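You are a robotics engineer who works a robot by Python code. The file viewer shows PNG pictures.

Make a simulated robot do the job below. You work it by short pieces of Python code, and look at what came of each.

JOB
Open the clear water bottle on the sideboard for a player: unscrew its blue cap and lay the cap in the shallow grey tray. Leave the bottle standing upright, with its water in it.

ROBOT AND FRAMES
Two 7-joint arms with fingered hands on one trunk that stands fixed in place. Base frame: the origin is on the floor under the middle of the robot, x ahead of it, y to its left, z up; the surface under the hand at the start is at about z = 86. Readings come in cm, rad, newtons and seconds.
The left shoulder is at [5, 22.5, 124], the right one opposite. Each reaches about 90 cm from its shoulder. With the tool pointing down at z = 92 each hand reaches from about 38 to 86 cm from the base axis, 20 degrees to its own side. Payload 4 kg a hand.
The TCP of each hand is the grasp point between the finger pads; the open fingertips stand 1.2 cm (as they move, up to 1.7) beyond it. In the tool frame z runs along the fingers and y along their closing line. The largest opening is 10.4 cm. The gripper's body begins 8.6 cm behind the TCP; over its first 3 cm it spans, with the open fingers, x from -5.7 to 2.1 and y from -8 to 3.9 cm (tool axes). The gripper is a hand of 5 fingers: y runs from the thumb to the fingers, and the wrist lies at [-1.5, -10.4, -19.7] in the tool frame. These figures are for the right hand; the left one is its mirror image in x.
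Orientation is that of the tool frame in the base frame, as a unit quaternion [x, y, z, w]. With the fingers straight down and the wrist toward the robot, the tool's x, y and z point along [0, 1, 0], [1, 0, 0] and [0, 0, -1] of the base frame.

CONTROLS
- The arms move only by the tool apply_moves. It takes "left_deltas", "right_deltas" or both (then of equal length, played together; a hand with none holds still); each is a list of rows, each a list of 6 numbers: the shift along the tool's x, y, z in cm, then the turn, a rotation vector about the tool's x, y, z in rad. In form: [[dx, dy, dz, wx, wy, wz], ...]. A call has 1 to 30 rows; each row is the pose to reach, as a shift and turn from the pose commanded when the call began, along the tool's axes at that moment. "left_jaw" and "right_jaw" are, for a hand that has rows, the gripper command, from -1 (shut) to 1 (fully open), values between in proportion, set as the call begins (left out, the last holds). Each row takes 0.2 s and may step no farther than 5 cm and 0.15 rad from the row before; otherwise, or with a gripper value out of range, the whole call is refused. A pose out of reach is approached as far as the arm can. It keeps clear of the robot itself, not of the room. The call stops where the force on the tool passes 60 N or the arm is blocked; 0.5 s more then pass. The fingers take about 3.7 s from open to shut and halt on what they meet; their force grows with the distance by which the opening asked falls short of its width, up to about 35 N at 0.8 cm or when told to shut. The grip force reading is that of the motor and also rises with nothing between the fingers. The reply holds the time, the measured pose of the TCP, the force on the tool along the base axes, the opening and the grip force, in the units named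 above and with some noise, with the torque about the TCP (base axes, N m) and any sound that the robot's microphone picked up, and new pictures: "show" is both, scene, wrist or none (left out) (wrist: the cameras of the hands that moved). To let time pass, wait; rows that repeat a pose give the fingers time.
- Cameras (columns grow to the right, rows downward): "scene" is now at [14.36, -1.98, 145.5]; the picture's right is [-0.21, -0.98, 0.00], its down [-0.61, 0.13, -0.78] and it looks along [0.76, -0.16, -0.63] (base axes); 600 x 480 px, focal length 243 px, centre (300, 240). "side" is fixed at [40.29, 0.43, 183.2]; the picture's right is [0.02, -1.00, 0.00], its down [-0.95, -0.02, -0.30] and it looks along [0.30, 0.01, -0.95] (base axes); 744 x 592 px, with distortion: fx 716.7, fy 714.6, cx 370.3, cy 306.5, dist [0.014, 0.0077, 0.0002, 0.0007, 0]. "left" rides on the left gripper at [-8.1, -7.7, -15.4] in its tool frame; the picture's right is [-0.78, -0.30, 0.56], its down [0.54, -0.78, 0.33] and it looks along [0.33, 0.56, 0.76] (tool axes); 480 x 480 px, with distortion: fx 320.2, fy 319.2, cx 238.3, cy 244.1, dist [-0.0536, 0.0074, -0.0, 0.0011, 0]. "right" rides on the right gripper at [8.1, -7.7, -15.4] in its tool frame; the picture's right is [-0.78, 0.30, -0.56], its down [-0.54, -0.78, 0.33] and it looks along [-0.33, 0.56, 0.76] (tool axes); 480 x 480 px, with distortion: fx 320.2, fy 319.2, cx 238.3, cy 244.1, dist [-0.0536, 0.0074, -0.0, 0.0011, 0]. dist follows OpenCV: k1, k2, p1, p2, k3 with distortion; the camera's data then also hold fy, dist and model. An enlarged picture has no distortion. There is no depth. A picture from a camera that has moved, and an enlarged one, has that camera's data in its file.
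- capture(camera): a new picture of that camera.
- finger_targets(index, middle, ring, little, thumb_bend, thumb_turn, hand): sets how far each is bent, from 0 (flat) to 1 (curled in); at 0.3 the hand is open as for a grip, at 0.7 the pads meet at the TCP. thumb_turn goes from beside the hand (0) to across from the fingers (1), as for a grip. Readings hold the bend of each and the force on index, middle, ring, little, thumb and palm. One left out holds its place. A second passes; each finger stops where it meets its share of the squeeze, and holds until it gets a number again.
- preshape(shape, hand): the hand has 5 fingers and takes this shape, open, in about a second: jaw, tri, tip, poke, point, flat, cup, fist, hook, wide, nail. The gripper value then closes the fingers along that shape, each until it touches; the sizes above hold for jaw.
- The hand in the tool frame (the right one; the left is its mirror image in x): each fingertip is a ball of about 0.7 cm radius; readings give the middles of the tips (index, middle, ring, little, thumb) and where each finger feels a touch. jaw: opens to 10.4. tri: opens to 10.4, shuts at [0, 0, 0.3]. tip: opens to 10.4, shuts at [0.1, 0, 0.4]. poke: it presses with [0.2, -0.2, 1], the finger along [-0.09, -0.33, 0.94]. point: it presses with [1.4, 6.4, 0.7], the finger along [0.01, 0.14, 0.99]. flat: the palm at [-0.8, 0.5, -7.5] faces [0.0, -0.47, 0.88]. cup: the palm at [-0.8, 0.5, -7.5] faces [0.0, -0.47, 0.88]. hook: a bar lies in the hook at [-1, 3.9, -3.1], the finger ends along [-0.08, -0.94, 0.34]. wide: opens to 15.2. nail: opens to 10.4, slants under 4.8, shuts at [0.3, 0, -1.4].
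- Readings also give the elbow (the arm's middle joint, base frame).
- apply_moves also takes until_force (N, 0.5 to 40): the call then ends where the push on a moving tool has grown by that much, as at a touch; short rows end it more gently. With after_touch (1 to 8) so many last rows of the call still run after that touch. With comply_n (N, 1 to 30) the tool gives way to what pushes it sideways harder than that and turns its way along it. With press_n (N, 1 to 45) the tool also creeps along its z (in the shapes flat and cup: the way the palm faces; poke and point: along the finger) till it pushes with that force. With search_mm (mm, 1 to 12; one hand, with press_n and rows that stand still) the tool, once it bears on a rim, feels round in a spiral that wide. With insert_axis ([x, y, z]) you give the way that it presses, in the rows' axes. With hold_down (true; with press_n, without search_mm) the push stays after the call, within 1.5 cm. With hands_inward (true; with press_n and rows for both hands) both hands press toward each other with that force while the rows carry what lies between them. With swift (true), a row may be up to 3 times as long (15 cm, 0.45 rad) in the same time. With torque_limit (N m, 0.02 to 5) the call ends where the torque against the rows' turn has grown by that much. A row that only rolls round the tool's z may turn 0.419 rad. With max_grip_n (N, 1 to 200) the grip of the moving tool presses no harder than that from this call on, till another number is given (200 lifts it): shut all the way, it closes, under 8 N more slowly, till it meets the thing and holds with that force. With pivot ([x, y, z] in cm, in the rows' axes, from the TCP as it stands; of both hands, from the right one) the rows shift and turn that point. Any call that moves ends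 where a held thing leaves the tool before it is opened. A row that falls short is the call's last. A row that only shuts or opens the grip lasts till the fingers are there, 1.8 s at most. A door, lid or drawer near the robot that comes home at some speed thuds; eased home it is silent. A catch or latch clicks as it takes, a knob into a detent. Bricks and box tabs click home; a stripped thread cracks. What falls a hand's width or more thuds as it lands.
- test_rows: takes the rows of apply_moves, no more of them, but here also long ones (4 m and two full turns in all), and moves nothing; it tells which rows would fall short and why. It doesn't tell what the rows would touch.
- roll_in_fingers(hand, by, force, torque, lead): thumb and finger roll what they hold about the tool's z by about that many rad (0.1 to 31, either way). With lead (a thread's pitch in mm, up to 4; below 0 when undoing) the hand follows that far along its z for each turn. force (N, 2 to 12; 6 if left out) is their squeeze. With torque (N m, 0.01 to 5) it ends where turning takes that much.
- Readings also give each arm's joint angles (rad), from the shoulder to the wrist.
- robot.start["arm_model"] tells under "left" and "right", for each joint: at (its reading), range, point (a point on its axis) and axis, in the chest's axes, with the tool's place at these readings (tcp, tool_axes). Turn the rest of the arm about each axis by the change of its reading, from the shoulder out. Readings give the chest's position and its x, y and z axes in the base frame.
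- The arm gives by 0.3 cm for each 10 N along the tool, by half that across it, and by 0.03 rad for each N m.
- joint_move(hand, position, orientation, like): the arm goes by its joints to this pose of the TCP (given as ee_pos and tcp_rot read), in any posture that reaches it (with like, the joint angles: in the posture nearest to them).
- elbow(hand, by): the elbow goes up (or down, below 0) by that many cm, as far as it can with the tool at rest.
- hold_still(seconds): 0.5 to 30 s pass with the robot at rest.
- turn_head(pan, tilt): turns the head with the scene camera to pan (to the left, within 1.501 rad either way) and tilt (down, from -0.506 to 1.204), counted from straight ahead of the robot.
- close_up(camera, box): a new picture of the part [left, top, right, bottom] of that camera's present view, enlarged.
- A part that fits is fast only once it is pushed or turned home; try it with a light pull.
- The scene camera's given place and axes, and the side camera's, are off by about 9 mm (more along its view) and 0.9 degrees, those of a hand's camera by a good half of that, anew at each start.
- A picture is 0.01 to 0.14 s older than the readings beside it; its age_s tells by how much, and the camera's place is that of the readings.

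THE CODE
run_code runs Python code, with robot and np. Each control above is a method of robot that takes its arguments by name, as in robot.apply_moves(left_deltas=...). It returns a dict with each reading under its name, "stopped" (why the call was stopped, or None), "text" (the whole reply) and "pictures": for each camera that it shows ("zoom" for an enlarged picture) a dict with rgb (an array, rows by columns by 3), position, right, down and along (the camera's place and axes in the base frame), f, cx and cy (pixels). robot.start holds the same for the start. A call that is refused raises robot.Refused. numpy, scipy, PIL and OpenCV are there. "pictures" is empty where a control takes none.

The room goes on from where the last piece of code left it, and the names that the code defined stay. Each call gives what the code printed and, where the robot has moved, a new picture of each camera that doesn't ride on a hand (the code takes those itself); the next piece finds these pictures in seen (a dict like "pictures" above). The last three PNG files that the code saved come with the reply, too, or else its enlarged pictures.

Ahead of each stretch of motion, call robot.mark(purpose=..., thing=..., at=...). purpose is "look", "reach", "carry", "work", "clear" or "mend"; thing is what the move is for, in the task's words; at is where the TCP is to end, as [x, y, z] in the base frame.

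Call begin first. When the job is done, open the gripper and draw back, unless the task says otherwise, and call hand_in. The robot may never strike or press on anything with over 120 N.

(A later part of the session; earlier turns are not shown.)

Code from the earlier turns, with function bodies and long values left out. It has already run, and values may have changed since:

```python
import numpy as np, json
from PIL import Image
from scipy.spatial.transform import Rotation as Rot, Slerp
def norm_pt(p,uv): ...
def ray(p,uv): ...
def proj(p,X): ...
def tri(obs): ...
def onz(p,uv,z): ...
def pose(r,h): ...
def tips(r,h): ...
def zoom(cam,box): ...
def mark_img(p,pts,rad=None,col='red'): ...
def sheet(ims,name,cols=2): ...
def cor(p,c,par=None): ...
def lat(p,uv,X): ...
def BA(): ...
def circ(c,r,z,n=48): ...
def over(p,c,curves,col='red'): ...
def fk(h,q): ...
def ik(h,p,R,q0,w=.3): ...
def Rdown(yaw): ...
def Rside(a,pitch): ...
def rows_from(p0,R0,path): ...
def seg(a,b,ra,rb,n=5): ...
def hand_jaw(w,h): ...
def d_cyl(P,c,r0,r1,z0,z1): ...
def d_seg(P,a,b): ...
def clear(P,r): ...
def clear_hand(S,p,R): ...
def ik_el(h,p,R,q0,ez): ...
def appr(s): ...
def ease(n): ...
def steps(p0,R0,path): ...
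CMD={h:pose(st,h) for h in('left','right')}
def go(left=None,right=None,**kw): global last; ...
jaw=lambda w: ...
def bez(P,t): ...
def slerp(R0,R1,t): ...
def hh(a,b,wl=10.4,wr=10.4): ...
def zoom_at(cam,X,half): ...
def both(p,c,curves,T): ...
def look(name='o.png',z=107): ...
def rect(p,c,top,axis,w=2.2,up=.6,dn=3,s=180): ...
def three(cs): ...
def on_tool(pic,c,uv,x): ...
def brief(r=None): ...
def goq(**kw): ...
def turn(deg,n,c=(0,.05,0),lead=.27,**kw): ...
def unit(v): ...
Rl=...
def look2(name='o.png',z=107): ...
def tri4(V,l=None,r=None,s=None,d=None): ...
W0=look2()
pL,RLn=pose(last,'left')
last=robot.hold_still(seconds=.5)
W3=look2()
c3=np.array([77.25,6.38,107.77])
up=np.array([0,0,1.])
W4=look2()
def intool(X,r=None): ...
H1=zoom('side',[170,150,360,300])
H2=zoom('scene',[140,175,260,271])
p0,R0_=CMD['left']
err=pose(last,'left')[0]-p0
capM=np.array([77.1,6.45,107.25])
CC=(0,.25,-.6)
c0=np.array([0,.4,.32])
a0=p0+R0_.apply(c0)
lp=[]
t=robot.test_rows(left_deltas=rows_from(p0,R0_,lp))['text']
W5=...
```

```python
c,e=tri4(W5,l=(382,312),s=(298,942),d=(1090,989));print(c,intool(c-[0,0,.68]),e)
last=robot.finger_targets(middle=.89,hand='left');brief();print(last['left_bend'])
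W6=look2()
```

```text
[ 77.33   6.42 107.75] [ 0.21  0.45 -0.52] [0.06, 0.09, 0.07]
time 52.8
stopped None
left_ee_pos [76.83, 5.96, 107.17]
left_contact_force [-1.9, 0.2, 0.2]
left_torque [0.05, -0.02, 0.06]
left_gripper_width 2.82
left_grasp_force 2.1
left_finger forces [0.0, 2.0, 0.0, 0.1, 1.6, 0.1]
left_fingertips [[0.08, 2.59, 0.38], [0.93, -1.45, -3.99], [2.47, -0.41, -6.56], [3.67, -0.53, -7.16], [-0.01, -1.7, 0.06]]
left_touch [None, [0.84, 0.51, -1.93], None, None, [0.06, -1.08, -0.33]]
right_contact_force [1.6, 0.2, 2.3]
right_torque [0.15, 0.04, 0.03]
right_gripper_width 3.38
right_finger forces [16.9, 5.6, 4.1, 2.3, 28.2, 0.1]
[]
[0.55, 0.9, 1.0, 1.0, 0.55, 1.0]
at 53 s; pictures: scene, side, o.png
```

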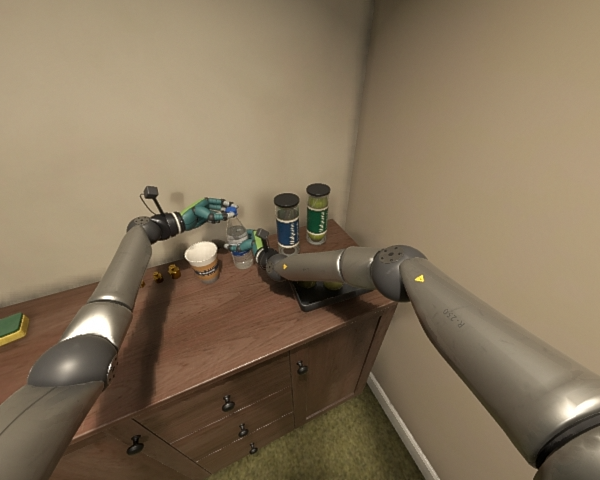

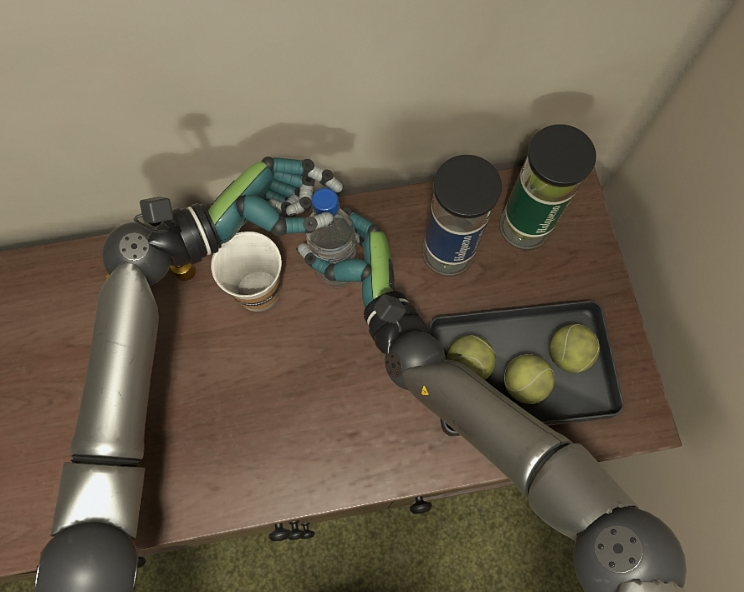

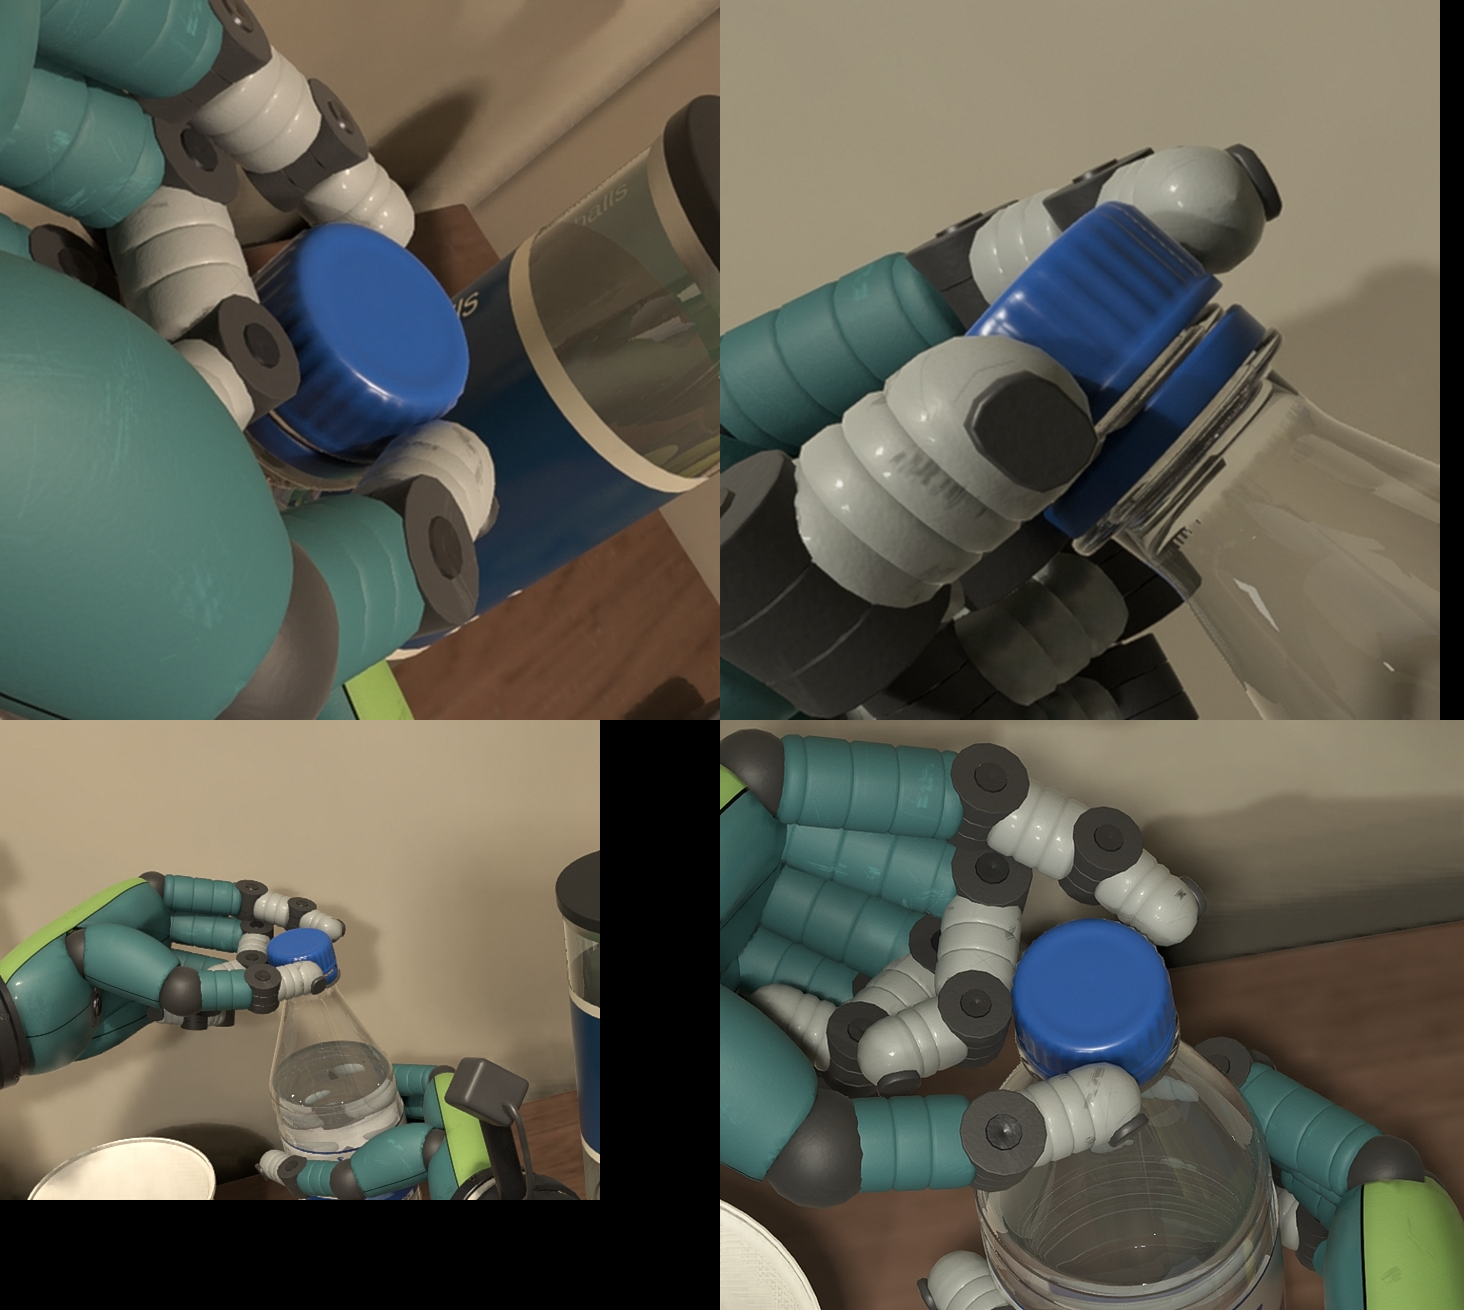

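```python
p0,R0_=CMD['left'];CC=(.1,.5,-.5);a0=p0+R0_.apply(CC);R=Rl(-8,75)
p1=a0+[.15,0,.05]-R.apply(CC)
robot.mark(purpose='reach',thing='blue cap',at=p1.tolist())
goq(left=[(p1,R)])
last=robot.finger_targets(index=.8,thumb_bend=.8,hand='left');brief();print(last['left_bend'])
W7=look2()
```

```text
time 53.5
stopped None
left_ee_pos [77.01, 5.97, 107.07]
left_contact_force [-1.9, 2.1, -0.3]
left_torque [-0.01, 0.0, 0.05]
left_gripper_width 2.89
left_grasp_force 1.7
left_finger forces [0.6, 2.8, 0.1, 0.0, 0.9, 0.0]
left_fingertips [[0.08, 2.59, 0.38], [0.78, -1.37, -3.41], [2.47, -0.41, -6.56], [3.67, -0.53, -7.16], [-0.01, -1.7, 0.06]]
left_touch [[-0.04, 1.92, 0.2], [0.82, 0.34, -1.65], None, None, [0.02, -1.14, 0.01]]
right_contact_force [3.4, -2.4, 1.7]
right_torque [0.18, 0.04, 0.07]
right_gripper_width 3.36
right_finger forces [17.9, 5.9, 4.2, 2.3, 27.2, 0.0]
["left joints allow a turn about the tool's z of: [0.349, -1.047]"]
time 54.6
stopped None
left_ee_pos [77.12, 6.06, 107.13]
left_contact_force [-1.7, 0.8, 0.3]
left_torque [-0.02, 0.03, -0.01]
left_gripper_width 2.42
left_grasp_force 3.8
left_finger forces [3.0, 0.0, 0.0, 0.1, 4.3, 0.1]
left_fingertips [[-0.58, 2.1, 0.55], [1.04, -1.36, -3.7], [2.47, -0.41, -6.56], [3.67, -0.53, -7.16], [-0.04, -1.82, 0.41]]
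left_touch [[-0.48, 1.75, 0.19], None, None, None, [0.16, -1.29, 0.12]]
right_contact_force [1.7, -0.8, 1.5]
right_torque [0.13, 0.02, 0.08]
right_gripper_width 3.36
right_finger forces [16.8, 4.9, 4.5, 2.8, 28.0, 0.0]
[]
[0.58, 0.89, 1.0, 1.0, 0.65, 1.0]
at 55 s; pictures: scene, side, o.png
```

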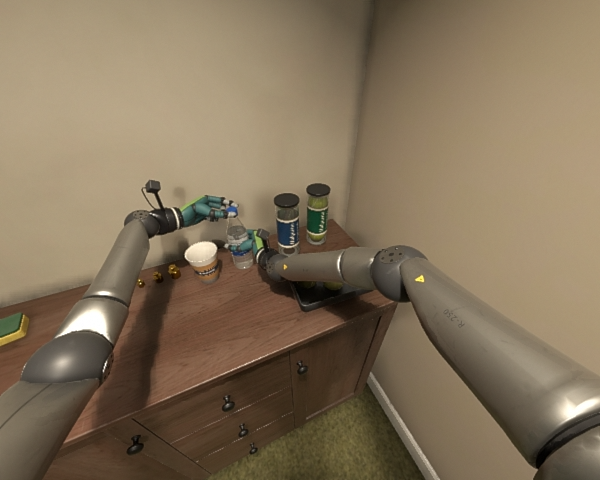

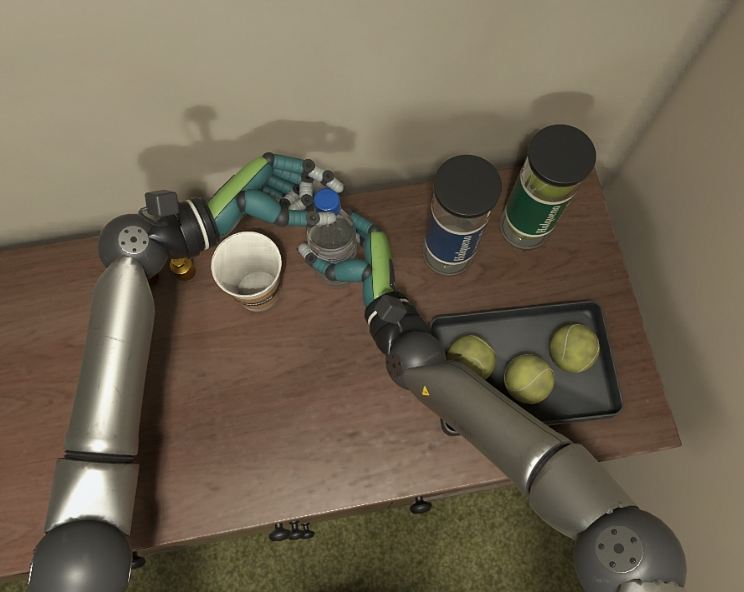

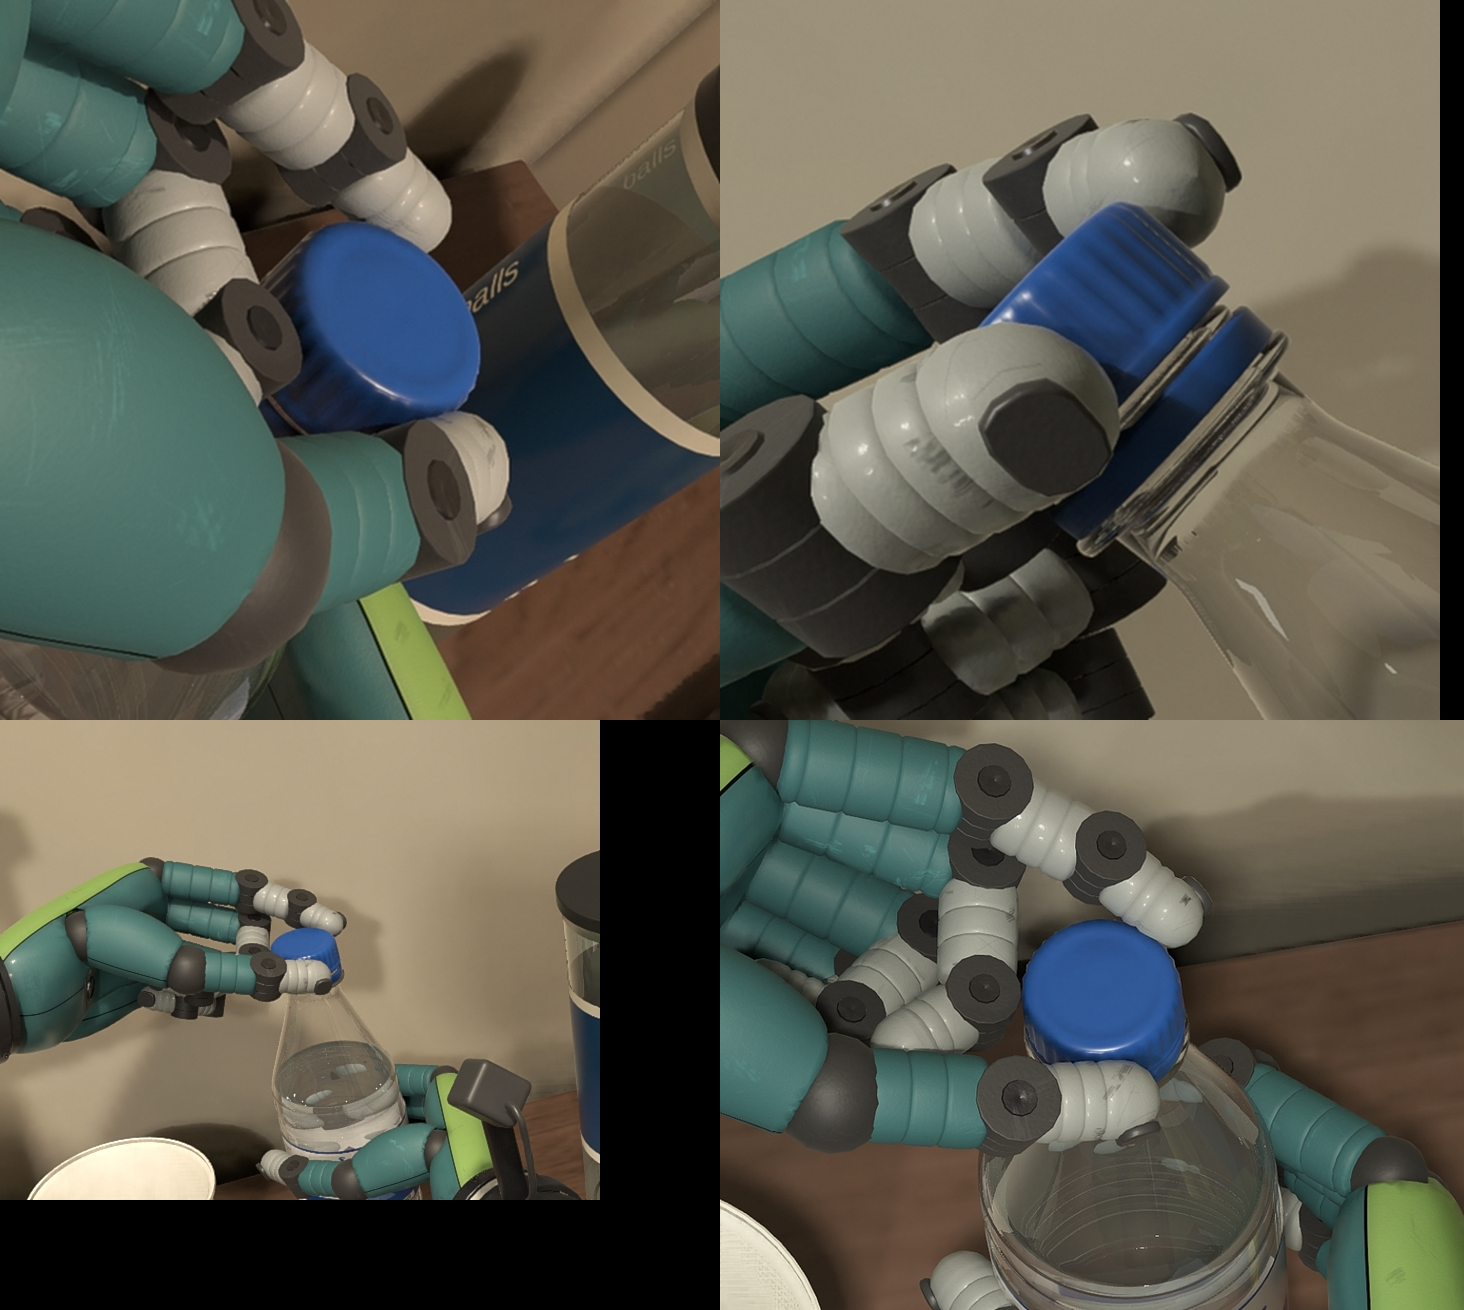

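```python
last=robot.hold_still(seconds=.7);brief();print(last['left_bend'])
W8=look2()
```

```text
time 55.3
stopped None
left_ee_pos [77.12, 6.05, 107.13]
left_contact_force [-0.9, 1.0, -0.4]
left_torque [-0.01, 0.02, 0.01]
left_gripper_width 2.42
left_grasp_force 3.4
left_finger forces [3.0, 0.0, 0.0, 0.0, 4.2, 0.0]
left_fingertips [[-0.58, 2.1, 0.55], [1.04, -1.36, -3.7], [2.47, -0.41, -6.56], [3.67, -0.53, -7.16], [-0.04, -1.82, 0.41]]
left_touch [[-0.48, 1.66, 0.2], None, None, None, [0.14, -1.27, 0.06]]
right_contact_force [1.4, -1.5, 1.2]
right_torque [0.15, 0.01, 0.09]
right_gripper_width 3.36
right_finger forces [16.8, 4.9, 4.6, 2.9, 28.0, 0.1]
[]
[0.58, 0.89, 1.0, 1.0, 0.65, 1.0]
at 55 s; pictures: scene, side, o.png
```

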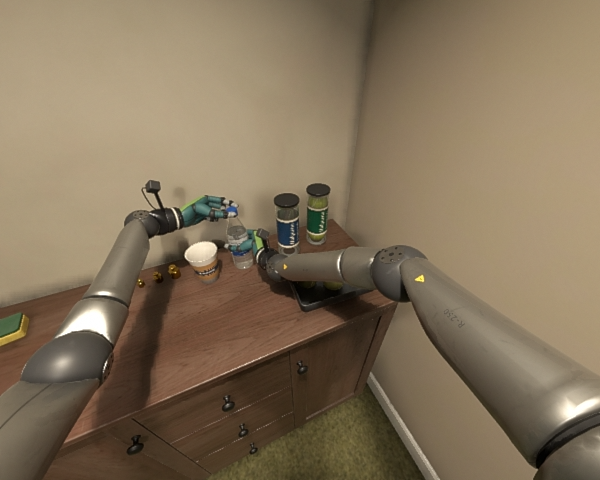

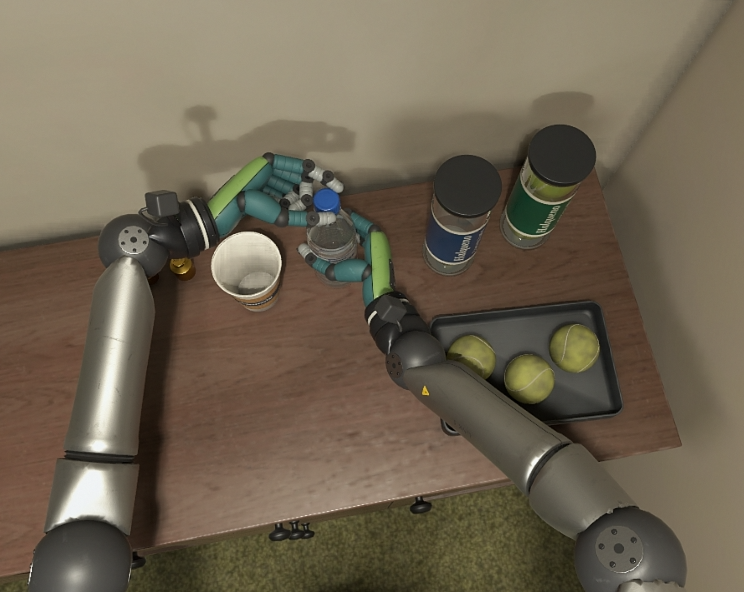

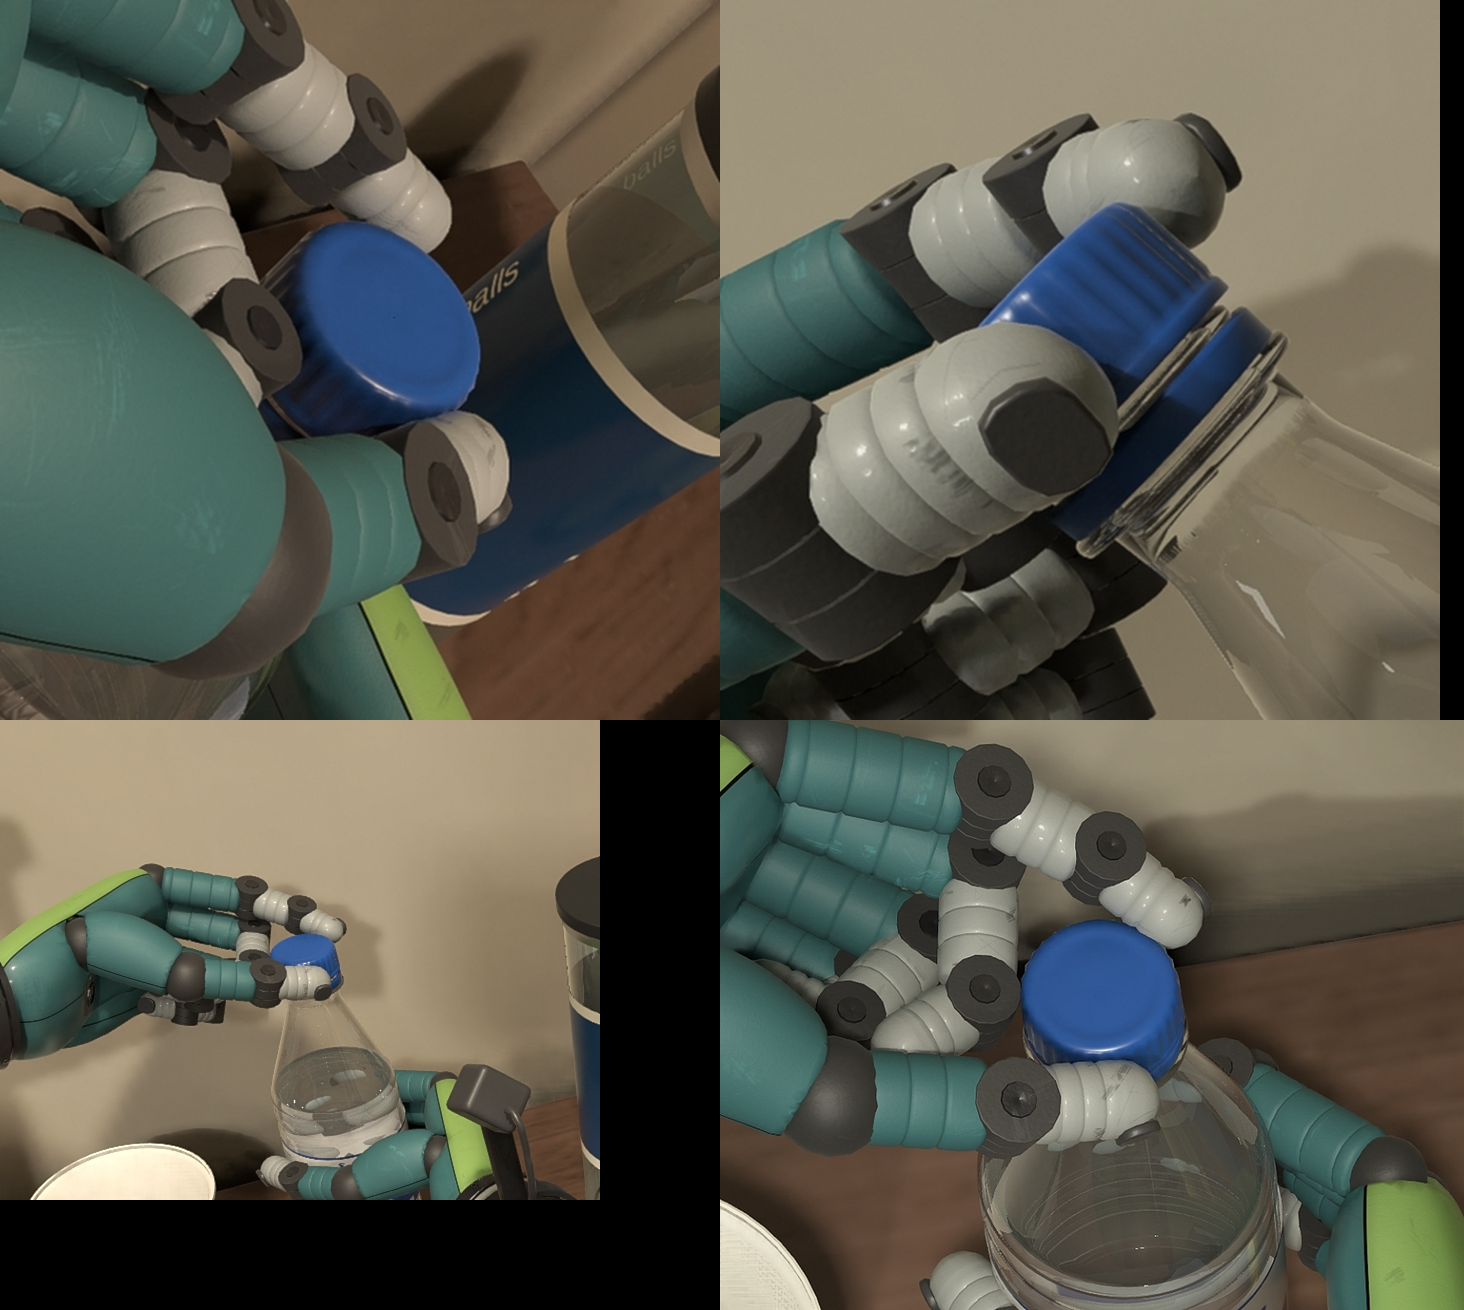

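```python
goq(left=[CMD['left']],left_jaw=-1,max_grip_n=200);print(last['left_bend'])
W9=look2()
```

```text
time 56.2
stopped None
left_ee_pos [76.93, 5.84, 107.29]
left_contact_force [-2.9, -2.2, 2.1]
left_torque [-0.01, 0.08, -0.1]
left_gripper_width 1.63
left_grasp_force 34.8
left_finger forces [30.3, 0.8, 0.1, 0.0, 31.1, 0.1]
left_fingertips [[-0.1, 1.61, 0.28], [0.93, -0.62, -5.32], [2.51, -0.64, -6.27], [3.57, -0.68, -6.81], [0.05, -1.06, 0.21]]
left_touch [[-0.14, 1.77, -0.3], [0.68, 0.49, -2.68], None, None, [0.07, -0.93, -0.44]]
right_contact_force [7.3, 3.5, 1.8]
right_torque [-0.07, 0.19, 0.23]
right_gripper_width 3.37
right_finger forces [19.6, 5.2, 4.4, 2.9, 27.2, 0.0]
["left joints allow a turn about the tool's z of: [0.349, -1.047]"]
[0.63, 0.97, 1.0, 1.0, 0.66, 1.0]
at 56 s; pictures: scene, side, o.png
```

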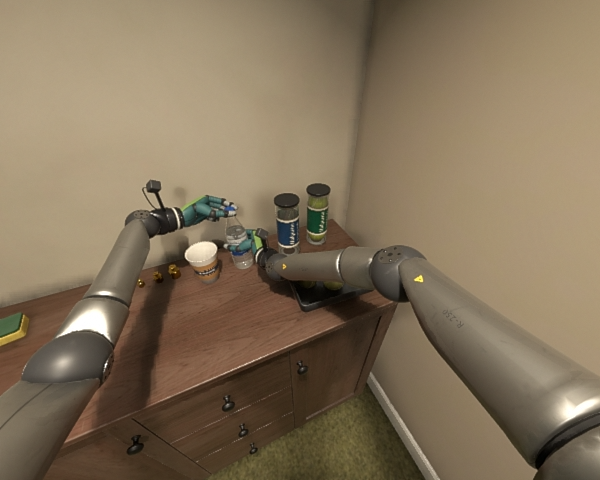

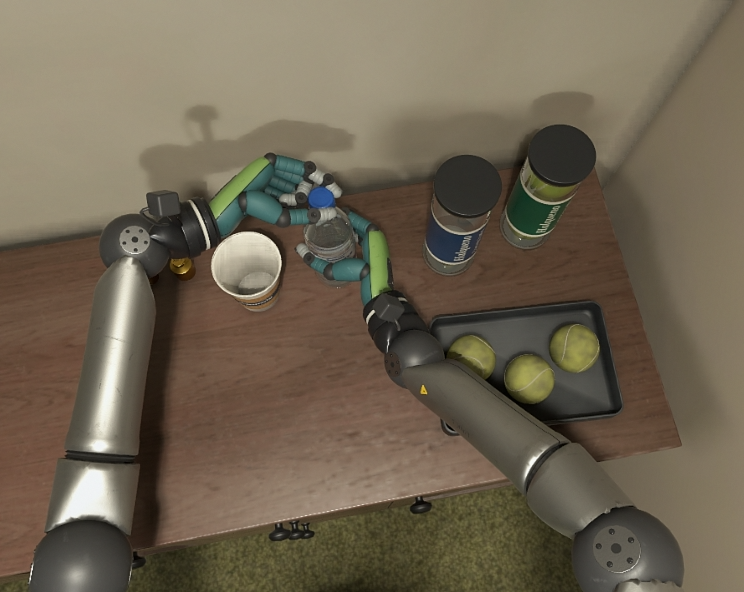

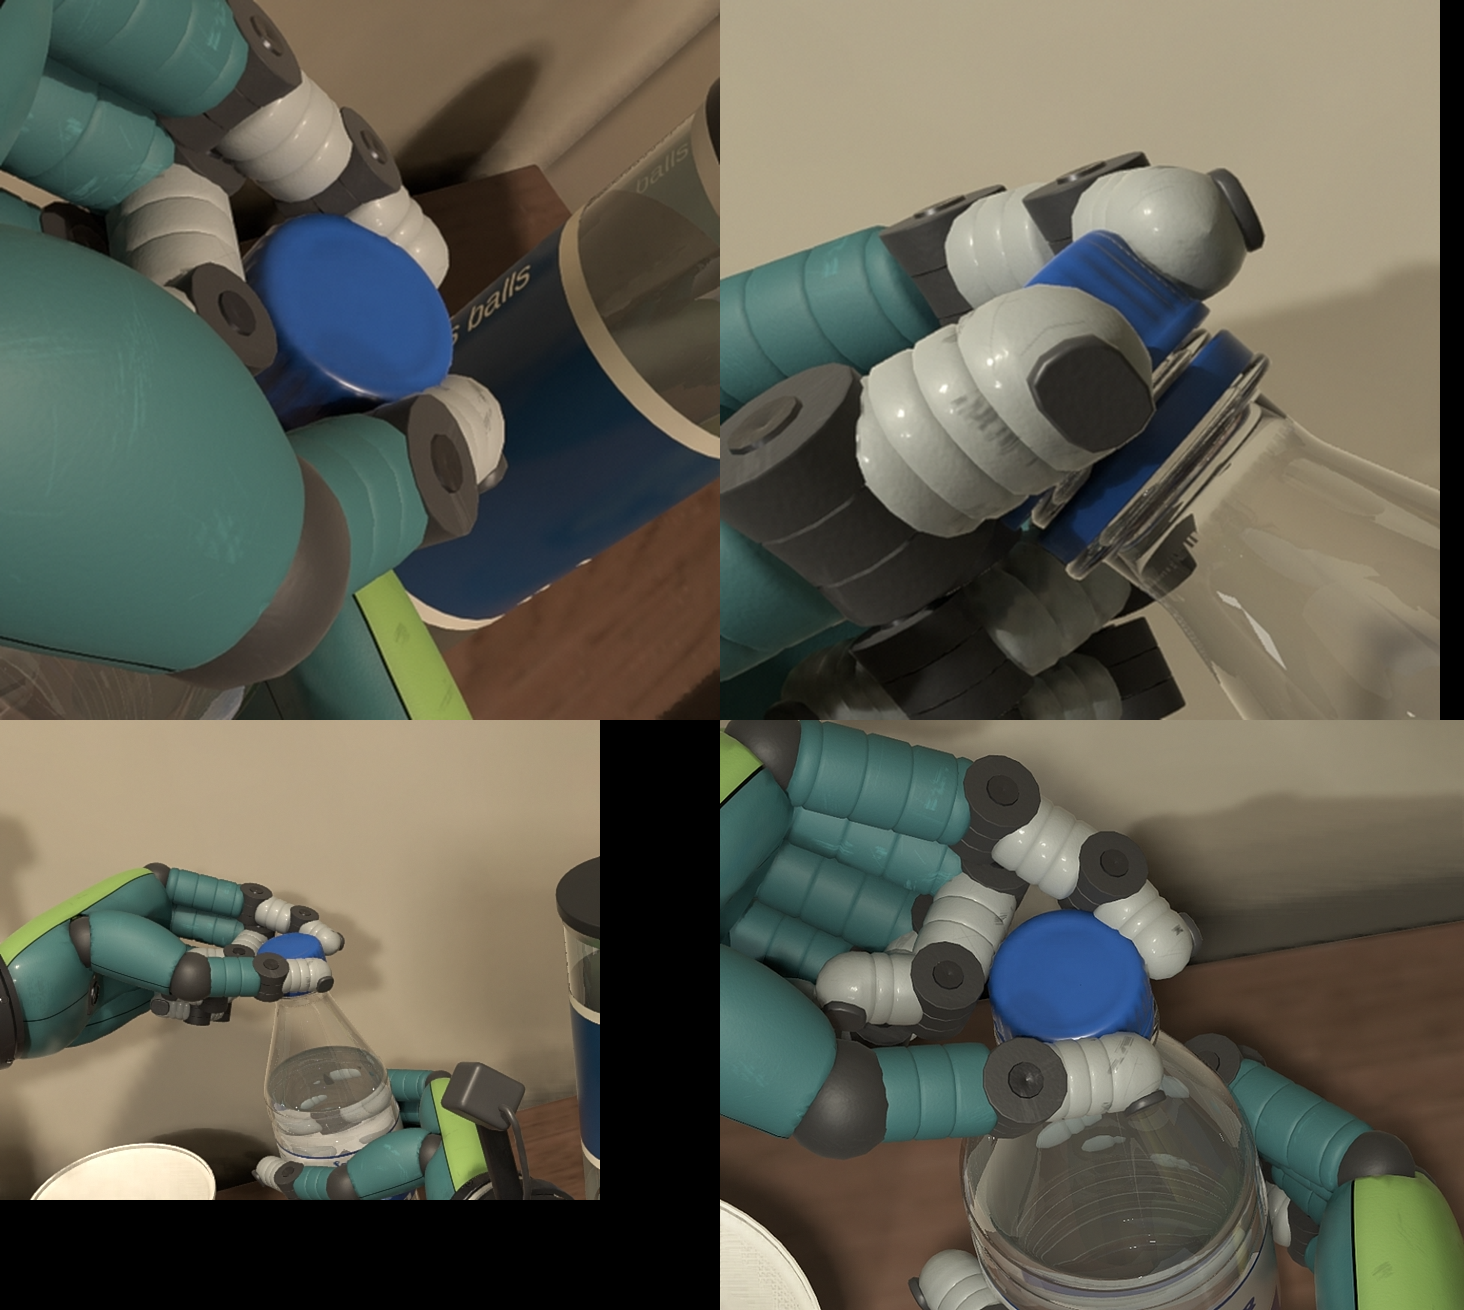

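```python
def turn(deg,n,c=(0,.05,0),lead=.27,shift=(0,0,0),**kw):
    p0,R0_=CMD['left'];ax=p0+R0_.apply(c);lp=[]
    for t in ease(n):
        R=Rot.from_euler('z',deg*t,degrees=True)*R0_;lp.append((ax-R.apply(c)+[0,0,lead*deg/360*t]+np.array(shift)*min(1,2*t),R))
    robot.mark(purpose='work',thing='blue cap',at=lp[-1][0].tolist())
    return goq(left=lp,**kw)
c,e=tri4(W9,l=(357,297),s=(289,946),d=(1067,976));print(c,intool(c-[0,0,.68]),e)
CC=(.3,.5,-1.3)
turn(15,5,c=CC,shift=(-.45,-.45,0),torque_limit=1.5);print(last['left_bend'])
W10=look2()
```

```text
[ 77.51   6.84 107.87] [ 0.38  0.43 -1.01] [0.03, 0.04, 0.03]
time 57.8
stopped None
left_ee_pos [76.8, 5.22, 107.12]
left_contact_force [-0.6, -0.2, 1.6]
left_torque [0.01, 0.15, -0.25]
left_gripper_width 1.72
left_grasp_force 35.4
left_finger forces [30.7, 13.0, 0.0, 0.0, 31.2, 0.0]
left_fingertips [[-0.17, 1.48, 0.25], [0.94, -0.07, -5.7], [2.56, -0.4, -6.47], [3.66, -0.59, -6.93], [0.22, -1.0, 0.04]]
left_touch [[-0.11, 1.71, -0.5], [0.72, 0.84, -2.93], None, None, [0.24, -0.87, -0.8]]
right_contact_force [1.8, 2.1, 2.2]
right_torque [0.02, -0.07, 0.31]
right_gripper_width 3.38
right_finger forces [16.7, 5.2, 5.4, 3.4, 28.8, 0.1]
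["left joints allow a turn about the tool's z of: [0.873, -1.396]"]
[0.65, 1.0, 1.0, 1.0, 0.66, 1.0]
at 58 s; pictures: scene, side, o.png
```

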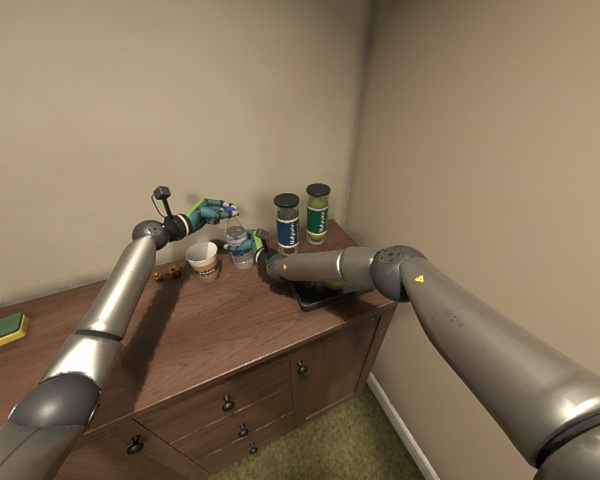

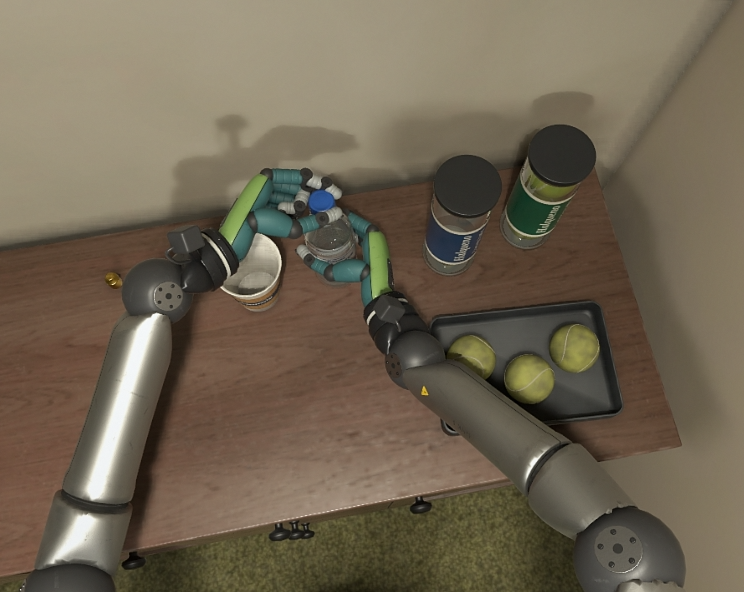

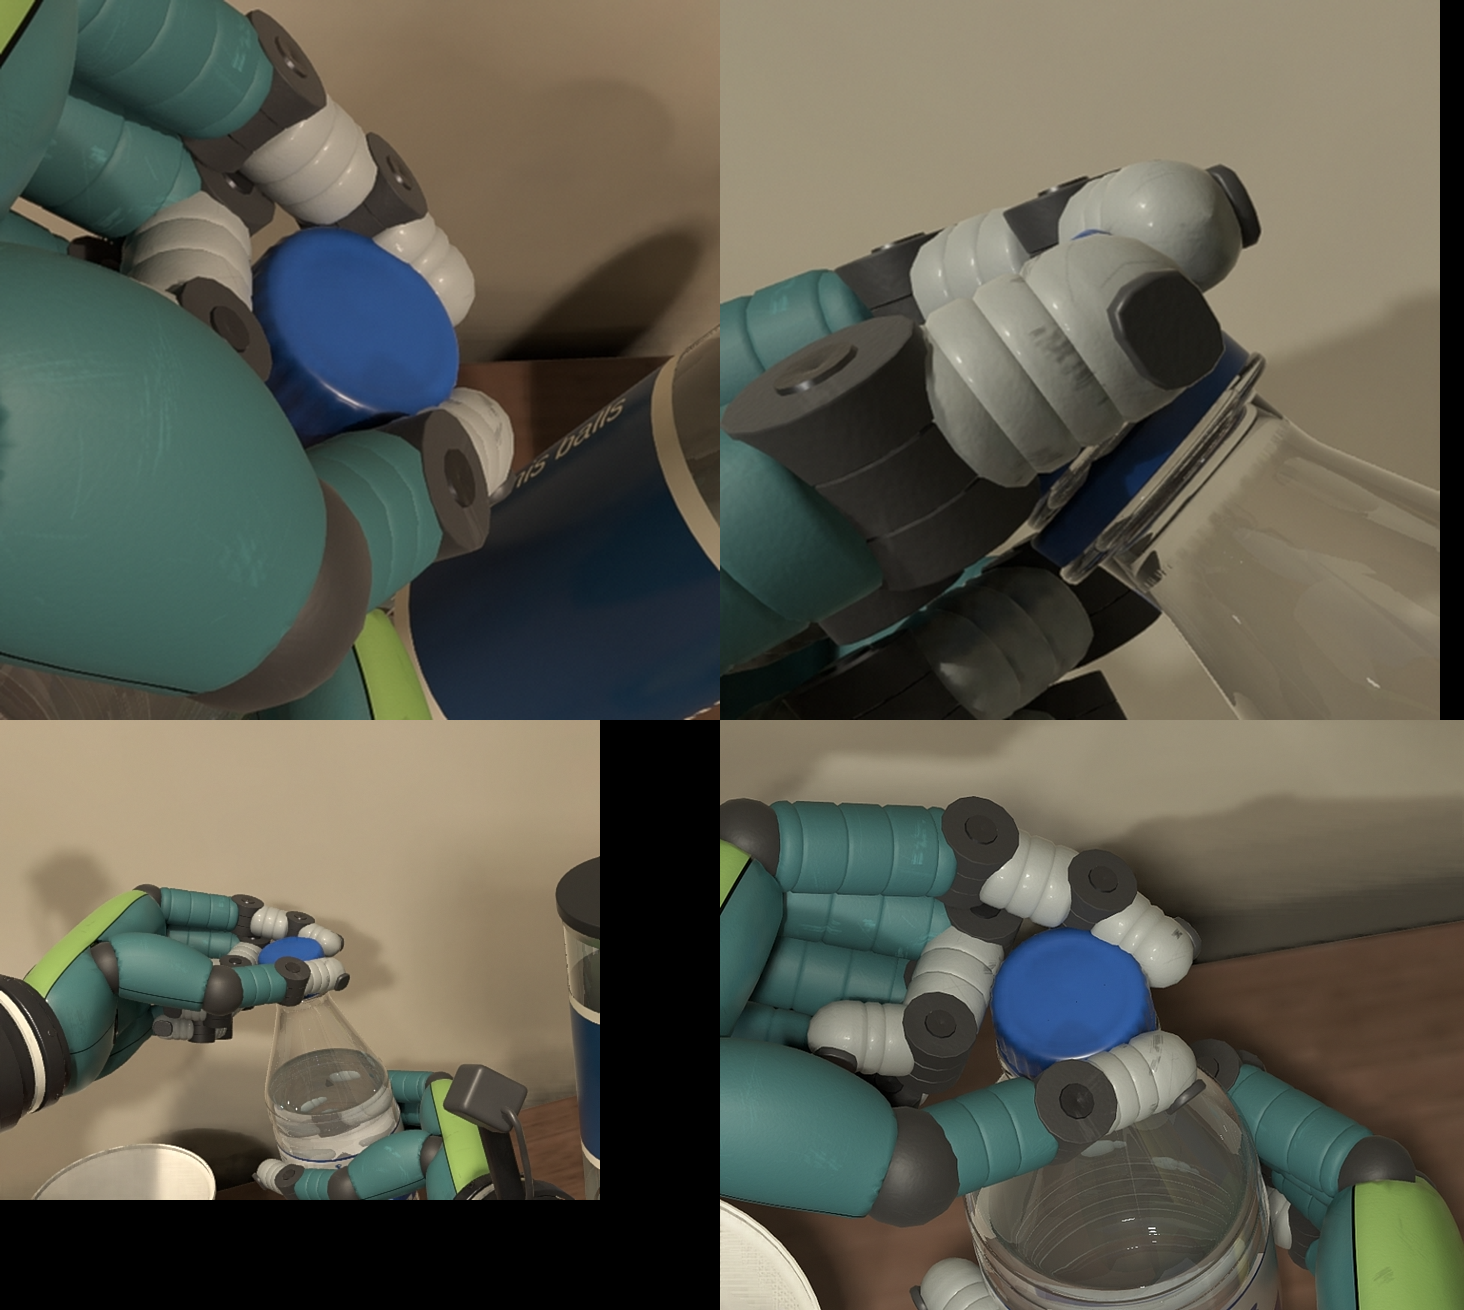

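```python
CC=(.3,.5,-1.65)
turn(18,5,c=CC,shift=(0,-.25,0),torque_limit=1.3);print(last['left_bend'])
W11=look2()
```

```text
time 59.2
stopped None
left_ee_pos [77.39, 5.11, 107.21]
left_contact_force [-1.1, -2.3, 0.7]
left_torque [-0.1, 0.2, -0.55]
left_gripper_width 1.41
left_grasp_force 34.6
left_finger forces [38.3, 28.7, 0.0, 0.0, 37.3, 0.1]
left_fingertips [[-0.34, 1.0, 0.15], [0.94, 0.02, -5.79], [2.56, -0.4, -6.47], [3.66, -0.59, -6.93], [0.29, -1.14, 0.13]]
left_touch [[-0.21, 1.42, -0.65], [0.68, 0.99, -3.01], None, None, [0.31, -1.08, -0.81]]
right_contact_force [0.0, 3.3, 1.7]
right_torque [0.04, -0.11, 0.55]
right_gripper_width 3.37
right_finger forces [18.3, 5.8, 6.3, 2.4, 28.0, 0.0]
["left joints allow a turn about the tool's z of: [0.349, -1.92]"]
[0.7, 1.0, 1.0, 1.0, 0.65, 1.0]
at 59 s; pictures: scene, side, o.png
```

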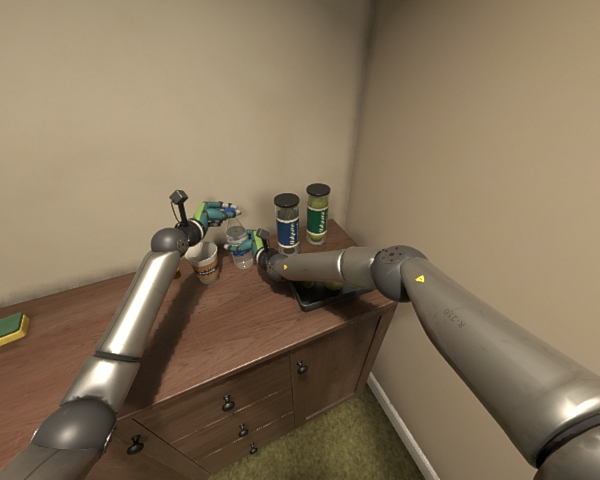

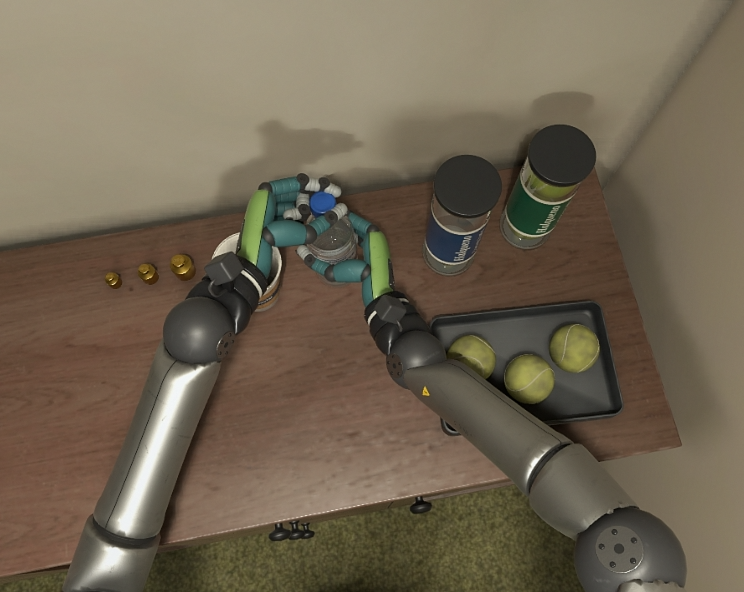

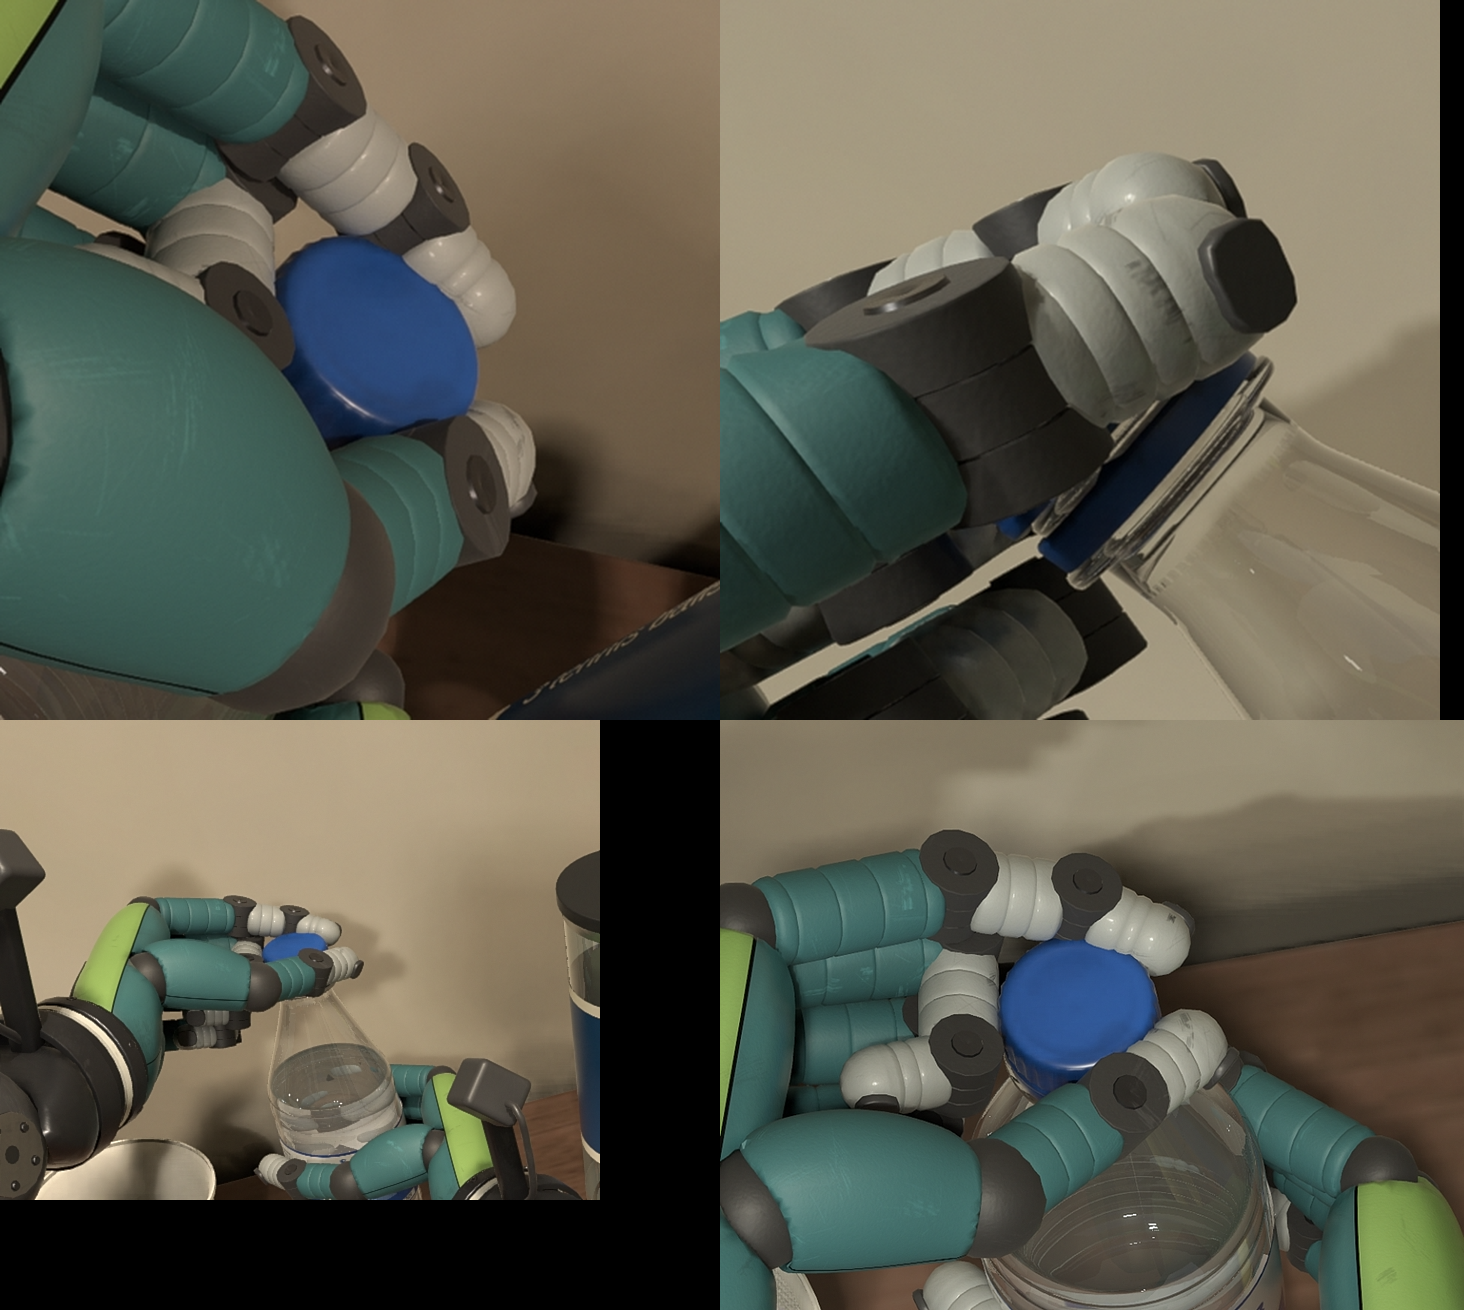

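```python
CC=(.3,.35,-1.75)
def test_turn(deg,c):
    p0,R0_=CMD['left'];ax=p0+R0_.apply(c);lp=[]
    for t in np.linspace(.2,1,5):
        R=Rot.from_euler('z',deg*t,degrees=True)*R0_;lp.append((ax-R.apply(c),R))
    t=robot.test_rows(left_deltas=rows_from(p0,R0_,lp))['text'];print(t.split('\n')[0],hh(lp[-1],CMD['right'],2,4));return t.startswith('every')
if test_turn(15,CC):
    turn(15,5,c=CC,shift=(0,-.15,-.08),torque_limit=1.0);print(last['left_bend'],last['left_joint angles'])
    W12=look2()
```

```text
every row is in reach 5.3
time 60.6
stopped None
left_ee_pos [77.81, 5.11, 107.11]
left_contact_force [0.1, -1.4, 2.3]
left_torque [-0.06, 0.22, -0.53]
left_gripper_width 1.32
left_grasp_force 35.3
left_finger forces [37.6, 23.5, 0.0, 0.0, 37.2, 0.0]
left_fingertips [[-0.19, 0.91, 0.2], [0.83, -0.02, -5.88], [2.56, -0.4, -6.47], [3.66, -0.59, -6.93], [0.42, -1.2, 0.18]]
left_touch [[-0.26, 1.21, -0.75], [0.76, 0.5, -3.05], None, None, [0.25, -1.17, -0.8]]
right_contact_force [-1.0, 2.3, 1.8]
right_torque [0.08, -0.23, 0.5]
right_gripper_width 3.35
right_finger forces [17.9, 4.6, 5.6, 2.6, 27.9, 0.0]
["left joints allow a turn about the tool's z of: [2.269, -2.618]"]
[0.7, 1.0, 1.0, 1.0, 0.65, 1.0] [0.707, 0.101, -0.401, 1.388, 0.065, -0.668, 1.698]
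at 61 s; pictures: scene, side, o.png
```

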